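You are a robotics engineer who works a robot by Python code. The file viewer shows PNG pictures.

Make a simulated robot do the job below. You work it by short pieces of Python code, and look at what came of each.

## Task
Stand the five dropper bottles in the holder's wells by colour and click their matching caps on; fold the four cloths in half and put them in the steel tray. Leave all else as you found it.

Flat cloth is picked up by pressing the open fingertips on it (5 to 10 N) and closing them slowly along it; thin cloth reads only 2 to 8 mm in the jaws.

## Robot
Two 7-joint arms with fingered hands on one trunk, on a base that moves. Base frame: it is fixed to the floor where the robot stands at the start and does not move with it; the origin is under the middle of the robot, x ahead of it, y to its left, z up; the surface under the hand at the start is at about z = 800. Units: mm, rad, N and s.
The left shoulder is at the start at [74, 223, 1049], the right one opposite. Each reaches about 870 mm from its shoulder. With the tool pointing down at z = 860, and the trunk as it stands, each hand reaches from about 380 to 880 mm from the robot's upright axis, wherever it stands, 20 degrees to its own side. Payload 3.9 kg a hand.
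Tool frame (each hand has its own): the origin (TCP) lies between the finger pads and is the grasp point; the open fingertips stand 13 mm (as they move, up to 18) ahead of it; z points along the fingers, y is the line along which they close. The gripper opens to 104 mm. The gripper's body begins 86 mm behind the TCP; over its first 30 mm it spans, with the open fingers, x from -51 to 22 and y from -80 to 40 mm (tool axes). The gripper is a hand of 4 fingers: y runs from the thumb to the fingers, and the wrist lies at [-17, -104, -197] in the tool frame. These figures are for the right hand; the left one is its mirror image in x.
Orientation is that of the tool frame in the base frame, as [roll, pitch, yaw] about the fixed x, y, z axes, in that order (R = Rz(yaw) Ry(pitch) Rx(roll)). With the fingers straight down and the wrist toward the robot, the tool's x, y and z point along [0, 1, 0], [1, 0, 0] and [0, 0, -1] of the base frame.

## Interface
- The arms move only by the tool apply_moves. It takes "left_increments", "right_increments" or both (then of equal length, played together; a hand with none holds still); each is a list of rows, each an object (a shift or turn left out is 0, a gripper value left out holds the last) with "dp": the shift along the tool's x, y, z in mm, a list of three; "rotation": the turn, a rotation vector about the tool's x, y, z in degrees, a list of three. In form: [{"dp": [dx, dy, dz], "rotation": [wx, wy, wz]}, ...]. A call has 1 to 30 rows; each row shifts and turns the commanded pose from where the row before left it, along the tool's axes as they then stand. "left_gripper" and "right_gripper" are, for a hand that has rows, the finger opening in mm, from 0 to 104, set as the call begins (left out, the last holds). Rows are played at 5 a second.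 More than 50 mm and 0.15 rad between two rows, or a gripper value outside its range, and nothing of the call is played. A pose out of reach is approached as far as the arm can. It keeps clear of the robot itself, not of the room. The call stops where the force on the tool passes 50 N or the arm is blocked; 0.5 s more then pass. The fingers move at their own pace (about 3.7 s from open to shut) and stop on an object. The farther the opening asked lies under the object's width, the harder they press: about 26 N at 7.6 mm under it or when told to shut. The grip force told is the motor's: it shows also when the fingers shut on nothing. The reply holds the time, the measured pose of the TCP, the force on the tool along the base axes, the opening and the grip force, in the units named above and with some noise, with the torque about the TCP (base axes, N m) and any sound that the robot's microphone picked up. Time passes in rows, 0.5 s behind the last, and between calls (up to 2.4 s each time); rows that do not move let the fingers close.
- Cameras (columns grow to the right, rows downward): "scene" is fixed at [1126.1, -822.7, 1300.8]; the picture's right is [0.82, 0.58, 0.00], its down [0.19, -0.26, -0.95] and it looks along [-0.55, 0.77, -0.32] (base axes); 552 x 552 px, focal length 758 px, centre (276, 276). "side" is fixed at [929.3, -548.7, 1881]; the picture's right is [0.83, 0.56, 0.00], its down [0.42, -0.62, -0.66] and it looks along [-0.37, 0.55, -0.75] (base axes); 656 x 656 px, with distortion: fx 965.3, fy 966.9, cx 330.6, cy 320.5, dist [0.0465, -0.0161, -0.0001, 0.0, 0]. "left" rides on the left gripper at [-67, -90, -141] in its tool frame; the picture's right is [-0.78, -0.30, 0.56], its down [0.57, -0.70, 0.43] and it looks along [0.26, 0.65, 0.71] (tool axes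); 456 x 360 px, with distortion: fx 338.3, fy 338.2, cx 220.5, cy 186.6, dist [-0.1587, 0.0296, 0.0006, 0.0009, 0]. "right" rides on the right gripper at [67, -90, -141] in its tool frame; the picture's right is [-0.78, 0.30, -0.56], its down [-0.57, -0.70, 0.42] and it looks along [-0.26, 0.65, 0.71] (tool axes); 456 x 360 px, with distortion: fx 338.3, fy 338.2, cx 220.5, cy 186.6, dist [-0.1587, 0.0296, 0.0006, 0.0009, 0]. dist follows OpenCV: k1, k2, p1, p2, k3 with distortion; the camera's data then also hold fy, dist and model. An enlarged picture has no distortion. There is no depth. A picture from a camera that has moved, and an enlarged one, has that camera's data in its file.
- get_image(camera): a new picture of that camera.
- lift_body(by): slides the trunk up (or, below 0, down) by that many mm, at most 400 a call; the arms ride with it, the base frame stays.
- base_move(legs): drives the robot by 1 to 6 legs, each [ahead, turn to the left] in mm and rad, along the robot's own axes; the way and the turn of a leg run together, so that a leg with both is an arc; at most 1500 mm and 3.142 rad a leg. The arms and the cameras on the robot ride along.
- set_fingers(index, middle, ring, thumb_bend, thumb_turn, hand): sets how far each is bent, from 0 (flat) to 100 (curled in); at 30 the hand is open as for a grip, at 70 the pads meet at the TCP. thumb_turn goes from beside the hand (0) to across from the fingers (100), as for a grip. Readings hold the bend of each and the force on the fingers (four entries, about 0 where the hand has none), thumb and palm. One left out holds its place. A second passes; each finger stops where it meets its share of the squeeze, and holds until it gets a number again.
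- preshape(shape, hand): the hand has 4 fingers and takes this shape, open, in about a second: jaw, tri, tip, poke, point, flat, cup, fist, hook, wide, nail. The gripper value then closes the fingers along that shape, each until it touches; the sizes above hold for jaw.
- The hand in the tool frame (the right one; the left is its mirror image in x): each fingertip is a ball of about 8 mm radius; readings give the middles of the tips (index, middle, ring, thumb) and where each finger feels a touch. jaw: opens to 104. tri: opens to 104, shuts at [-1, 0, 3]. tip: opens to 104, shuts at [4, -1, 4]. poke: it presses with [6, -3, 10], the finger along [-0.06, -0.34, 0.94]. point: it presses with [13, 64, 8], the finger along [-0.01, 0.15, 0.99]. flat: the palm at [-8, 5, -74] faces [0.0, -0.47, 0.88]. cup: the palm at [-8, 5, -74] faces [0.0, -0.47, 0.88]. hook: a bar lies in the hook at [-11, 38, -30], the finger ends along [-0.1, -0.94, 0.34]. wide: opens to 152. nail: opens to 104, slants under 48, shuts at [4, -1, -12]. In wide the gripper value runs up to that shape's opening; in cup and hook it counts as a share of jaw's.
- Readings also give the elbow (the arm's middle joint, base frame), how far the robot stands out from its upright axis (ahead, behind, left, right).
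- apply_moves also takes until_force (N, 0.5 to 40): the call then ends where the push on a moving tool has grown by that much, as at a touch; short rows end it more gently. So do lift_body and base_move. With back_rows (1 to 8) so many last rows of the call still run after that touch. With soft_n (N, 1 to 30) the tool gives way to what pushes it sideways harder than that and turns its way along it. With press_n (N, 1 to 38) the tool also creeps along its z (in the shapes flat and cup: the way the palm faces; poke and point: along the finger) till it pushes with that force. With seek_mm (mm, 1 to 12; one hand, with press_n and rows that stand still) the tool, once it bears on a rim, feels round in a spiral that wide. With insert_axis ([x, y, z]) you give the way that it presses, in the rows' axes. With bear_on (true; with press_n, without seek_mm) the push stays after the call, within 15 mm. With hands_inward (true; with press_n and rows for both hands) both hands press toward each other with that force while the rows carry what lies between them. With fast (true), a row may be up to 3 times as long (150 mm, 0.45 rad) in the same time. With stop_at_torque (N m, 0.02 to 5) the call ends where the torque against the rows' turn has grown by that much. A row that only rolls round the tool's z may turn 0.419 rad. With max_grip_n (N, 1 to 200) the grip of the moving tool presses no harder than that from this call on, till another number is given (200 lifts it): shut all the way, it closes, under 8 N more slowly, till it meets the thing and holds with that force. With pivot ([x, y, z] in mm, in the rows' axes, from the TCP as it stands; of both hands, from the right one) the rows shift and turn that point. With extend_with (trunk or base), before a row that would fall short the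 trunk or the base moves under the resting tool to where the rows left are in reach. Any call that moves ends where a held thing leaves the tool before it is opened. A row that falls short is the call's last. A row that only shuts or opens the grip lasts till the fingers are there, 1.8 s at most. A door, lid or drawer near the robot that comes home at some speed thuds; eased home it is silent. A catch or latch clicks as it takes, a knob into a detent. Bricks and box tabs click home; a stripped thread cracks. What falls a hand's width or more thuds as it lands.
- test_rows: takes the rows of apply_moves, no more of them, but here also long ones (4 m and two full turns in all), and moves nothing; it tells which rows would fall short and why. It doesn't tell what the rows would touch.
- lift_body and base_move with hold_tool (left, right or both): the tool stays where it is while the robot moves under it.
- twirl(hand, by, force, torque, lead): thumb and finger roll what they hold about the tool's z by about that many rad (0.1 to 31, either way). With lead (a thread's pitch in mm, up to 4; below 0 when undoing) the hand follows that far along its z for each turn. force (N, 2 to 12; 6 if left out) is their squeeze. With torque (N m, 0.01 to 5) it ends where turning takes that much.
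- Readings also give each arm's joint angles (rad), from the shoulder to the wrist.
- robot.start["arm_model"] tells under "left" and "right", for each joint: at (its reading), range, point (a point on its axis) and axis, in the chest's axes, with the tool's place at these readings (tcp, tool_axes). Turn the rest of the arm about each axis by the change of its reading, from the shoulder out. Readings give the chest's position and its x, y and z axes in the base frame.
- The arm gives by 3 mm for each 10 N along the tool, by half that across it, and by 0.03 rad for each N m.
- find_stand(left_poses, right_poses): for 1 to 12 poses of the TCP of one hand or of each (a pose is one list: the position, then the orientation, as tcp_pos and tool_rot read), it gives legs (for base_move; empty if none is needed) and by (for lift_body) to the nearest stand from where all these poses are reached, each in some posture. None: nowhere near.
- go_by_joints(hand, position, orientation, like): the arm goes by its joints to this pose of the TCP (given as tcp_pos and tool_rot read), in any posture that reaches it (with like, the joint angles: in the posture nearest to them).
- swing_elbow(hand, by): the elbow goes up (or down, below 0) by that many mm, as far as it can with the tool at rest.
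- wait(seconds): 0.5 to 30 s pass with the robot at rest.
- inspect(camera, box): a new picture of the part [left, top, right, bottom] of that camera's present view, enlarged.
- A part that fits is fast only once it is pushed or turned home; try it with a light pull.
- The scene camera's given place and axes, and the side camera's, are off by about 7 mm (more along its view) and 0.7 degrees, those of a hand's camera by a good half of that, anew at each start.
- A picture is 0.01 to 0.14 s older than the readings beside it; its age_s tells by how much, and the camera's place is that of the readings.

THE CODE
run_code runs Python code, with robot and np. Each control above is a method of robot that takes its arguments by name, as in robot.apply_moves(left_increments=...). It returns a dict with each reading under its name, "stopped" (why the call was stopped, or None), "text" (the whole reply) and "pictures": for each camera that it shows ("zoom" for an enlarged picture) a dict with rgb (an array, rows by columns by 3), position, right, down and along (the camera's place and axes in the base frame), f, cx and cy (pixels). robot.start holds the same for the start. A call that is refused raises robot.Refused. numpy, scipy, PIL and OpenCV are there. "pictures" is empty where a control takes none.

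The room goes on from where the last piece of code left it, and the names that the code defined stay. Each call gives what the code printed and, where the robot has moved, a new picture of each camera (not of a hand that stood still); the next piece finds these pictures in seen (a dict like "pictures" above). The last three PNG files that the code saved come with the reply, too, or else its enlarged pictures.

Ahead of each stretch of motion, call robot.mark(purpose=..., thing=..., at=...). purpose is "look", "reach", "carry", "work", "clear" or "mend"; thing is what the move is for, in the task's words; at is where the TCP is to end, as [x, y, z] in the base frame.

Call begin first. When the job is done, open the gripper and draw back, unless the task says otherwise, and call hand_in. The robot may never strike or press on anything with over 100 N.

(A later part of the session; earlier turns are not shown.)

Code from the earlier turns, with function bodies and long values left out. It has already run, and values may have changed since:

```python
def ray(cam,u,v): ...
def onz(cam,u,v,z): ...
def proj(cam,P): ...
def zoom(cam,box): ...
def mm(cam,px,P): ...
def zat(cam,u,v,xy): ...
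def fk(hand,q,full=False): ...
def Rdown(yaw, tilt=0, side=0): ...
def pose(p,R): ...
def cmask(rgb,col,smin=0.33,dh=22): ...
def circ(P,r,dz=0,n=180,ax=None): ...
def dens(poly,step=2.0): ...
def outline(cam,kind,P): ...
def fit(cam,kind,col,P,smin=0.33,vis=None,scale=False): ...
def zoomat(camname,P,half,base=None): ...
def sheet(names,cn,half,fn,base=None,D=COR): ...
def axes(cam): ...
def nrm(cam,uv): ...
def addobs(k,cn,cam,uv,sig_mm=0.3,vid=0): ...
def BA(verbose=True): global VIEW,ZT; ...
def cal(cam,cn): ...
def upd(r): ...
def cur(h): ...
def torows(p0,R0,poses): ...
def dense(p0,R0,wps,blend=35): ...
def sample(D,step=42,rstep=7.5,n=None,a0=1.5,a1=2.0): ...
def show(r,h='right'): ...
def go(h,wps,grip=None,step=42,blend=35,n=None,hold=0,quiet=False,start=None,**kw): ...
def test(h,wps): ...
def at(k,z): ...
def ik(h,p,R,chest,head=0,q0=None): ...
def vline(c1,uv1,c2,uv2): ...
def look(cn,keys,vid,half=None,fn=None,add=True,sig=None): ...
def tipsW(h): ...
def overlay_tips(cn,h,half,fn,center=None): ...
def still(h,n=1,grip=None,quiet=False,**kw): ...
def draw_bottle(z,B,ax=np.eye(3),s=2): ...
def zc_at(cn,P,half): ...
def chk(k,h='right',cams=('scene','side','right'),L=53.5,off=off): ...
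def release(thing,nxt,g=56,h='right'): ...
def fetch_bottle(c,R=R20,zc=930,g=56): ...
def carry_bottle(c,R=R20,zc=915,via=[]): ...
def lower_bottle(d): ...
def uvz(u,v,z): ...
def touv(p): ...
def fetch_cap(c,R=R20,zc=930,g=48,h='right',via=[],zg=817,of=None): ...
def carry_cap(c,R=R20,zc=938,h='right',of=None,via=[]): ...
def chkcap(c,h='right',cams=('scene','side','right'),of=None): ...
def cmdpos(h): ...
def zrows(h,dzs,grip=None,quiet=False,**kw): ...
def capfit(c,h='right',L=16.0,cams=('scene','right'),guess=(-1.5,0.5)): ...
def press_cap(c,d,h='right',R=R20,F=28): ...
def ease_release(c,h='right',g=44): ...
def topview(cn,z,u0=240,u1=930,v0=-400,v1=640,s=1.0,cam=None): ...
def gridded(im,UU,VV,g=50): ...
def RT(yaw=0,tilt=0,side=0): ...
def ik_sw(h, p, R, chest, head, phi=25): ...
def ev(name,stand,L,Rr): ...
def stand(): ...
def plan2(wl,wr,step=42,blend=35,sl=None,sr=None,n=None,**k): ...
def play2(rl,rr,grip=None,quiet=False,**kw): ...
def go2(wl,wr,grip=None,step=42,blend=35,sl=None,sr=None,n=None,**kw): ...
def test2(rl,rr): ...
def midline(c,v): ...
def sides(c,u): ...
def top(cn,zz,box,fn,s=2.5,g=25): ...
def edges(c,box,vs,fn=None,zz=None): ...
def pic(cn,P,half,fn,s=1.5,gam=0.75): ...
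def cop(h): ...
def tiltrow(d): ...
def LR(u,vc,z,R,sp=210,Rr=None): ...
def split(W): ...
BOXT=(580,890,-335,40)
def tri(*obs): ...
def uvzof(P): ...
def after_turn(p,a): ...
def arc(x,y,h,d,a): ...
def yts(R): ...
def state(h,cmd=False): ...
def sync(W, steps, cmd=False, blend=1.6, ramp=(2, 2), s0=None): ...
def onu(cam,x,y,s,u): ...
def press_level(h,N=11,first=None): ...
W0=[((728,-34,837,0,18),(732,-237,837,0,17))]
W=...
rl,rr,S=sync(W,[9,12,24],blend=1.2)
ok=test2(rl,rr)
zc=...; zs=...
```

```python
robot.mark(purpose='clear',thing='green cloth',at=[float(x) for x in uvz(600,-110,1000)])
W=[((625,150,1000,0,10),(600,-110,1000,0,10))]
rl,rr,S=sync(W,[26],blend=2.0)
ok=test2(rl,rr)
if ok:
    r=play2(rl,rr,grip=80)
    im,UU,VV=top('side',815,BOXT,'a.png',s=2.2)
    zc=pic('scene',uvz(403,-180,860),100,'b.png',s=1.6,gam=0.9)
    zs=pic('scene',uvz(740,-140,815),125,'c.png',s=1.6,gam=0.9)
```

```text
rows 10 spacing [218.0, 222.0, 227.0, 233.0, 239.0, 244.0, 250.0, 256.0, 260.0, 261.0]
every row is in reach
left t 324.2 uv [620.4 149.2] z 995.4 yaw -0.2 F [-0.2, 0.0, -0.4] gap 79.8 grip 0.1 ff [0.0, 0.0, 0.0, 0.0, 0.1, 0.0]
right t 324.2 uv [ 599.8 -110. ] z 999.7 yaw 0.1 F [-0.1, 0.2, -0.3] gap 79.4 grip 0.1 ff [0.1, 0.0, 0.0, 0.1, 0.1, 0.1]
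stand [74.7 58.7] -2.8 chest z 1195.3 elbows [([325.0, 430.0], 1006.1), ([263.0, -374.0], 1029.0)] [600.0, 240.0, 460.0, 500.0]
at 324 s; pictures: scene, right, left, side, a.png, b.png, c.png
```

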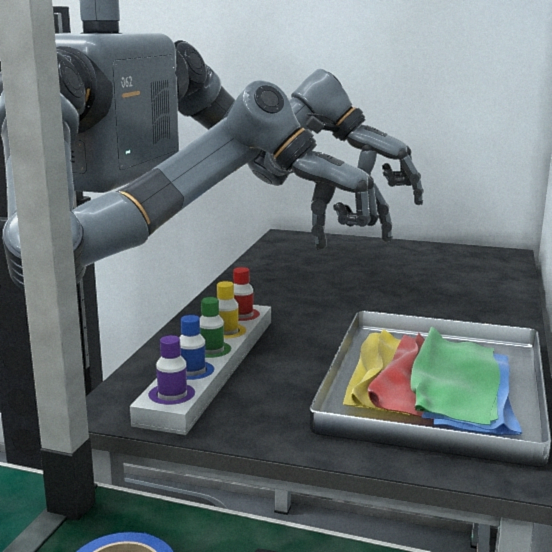

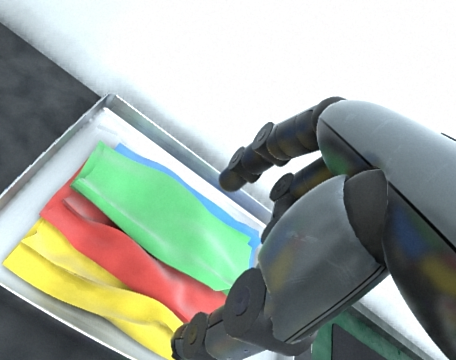

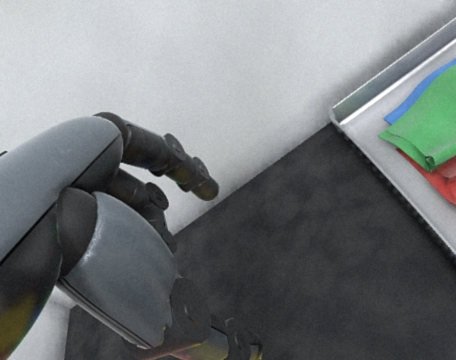

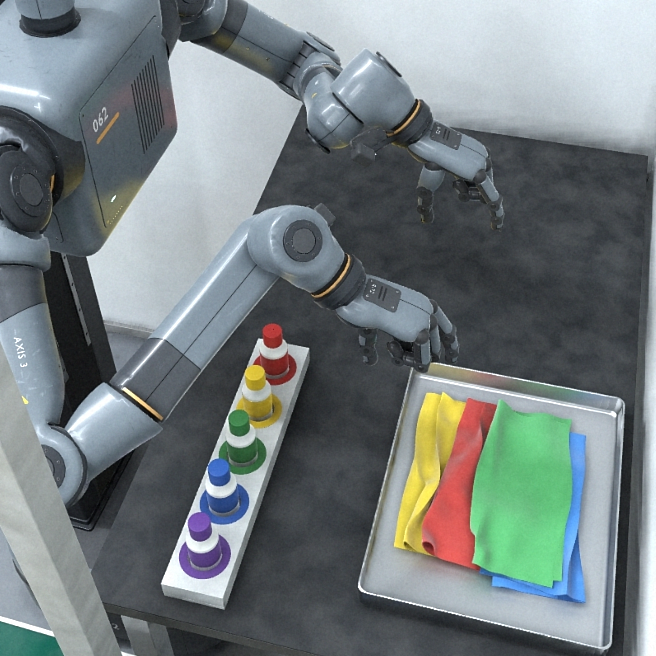

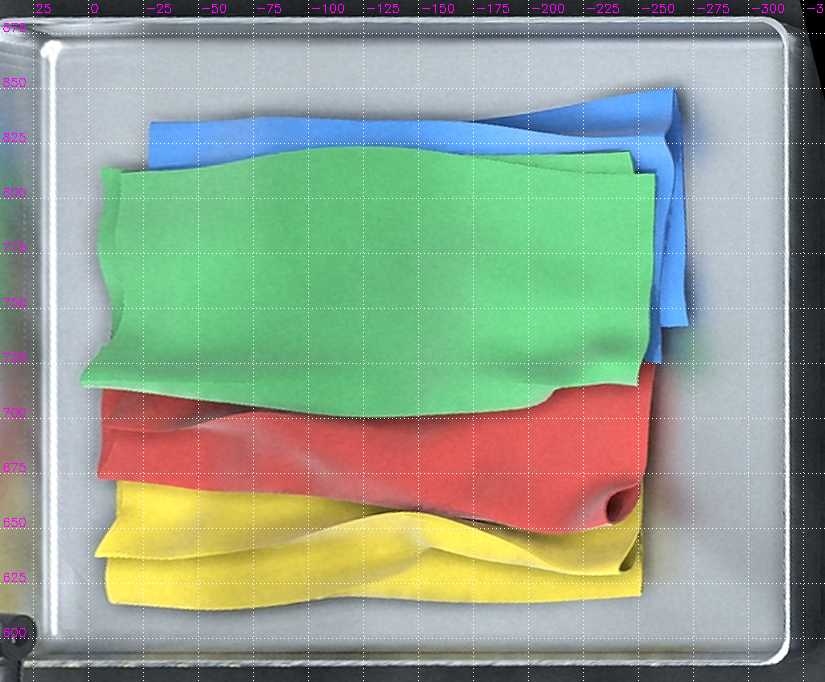

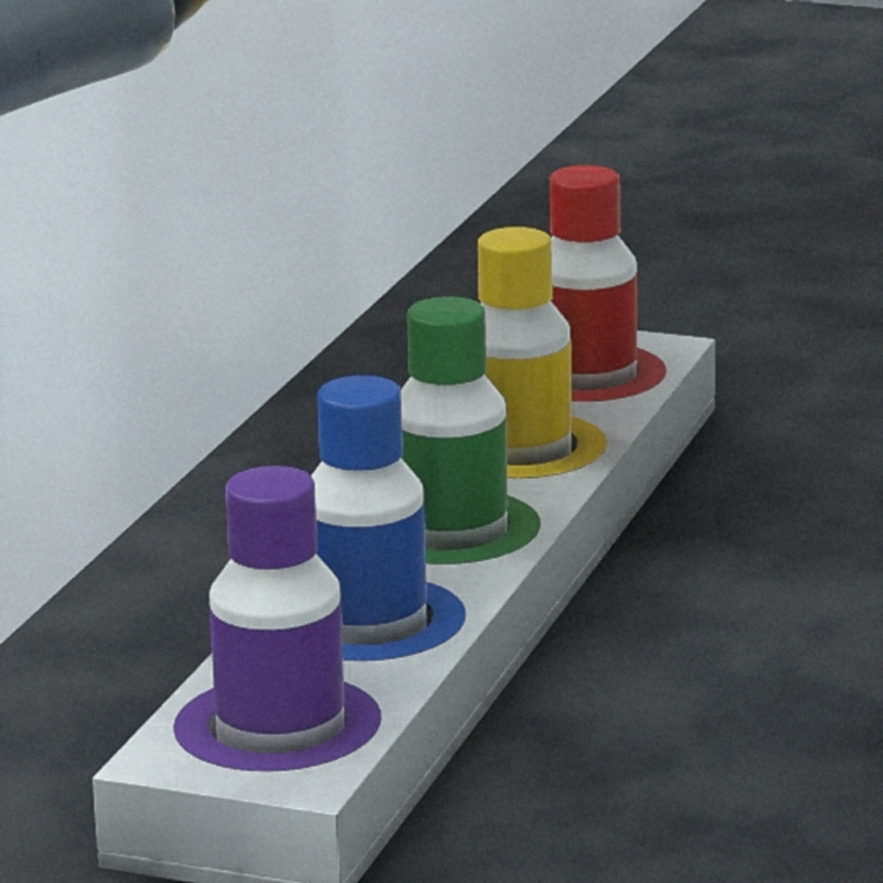

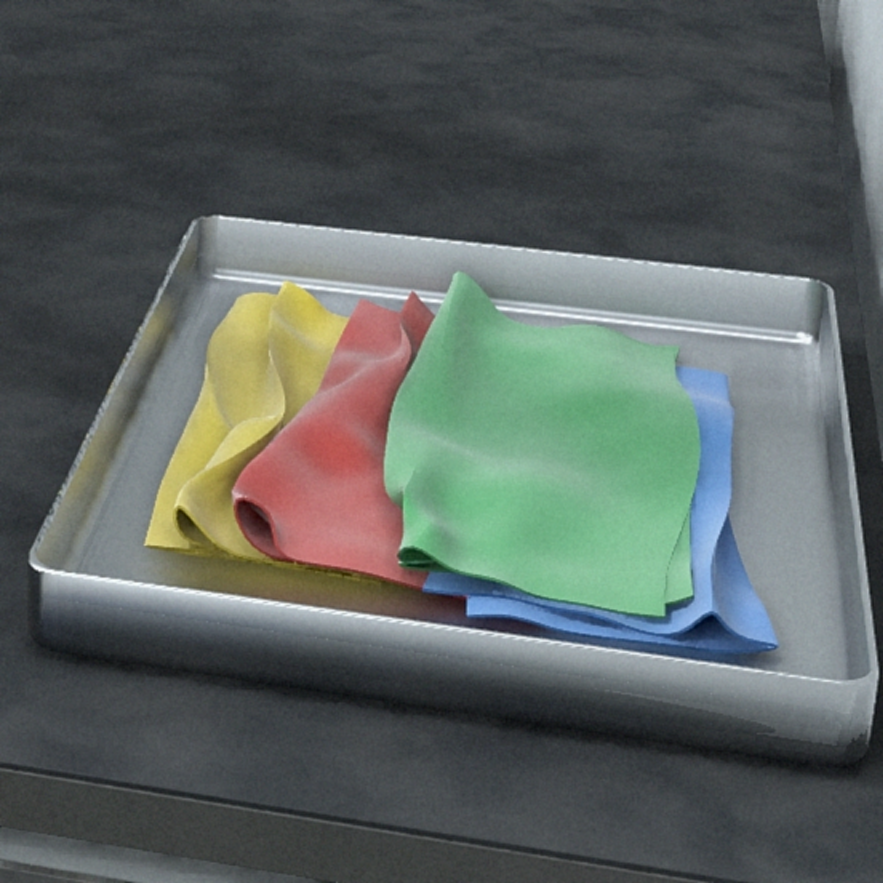

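Request:
hand_in()

```text
Handed in.
```

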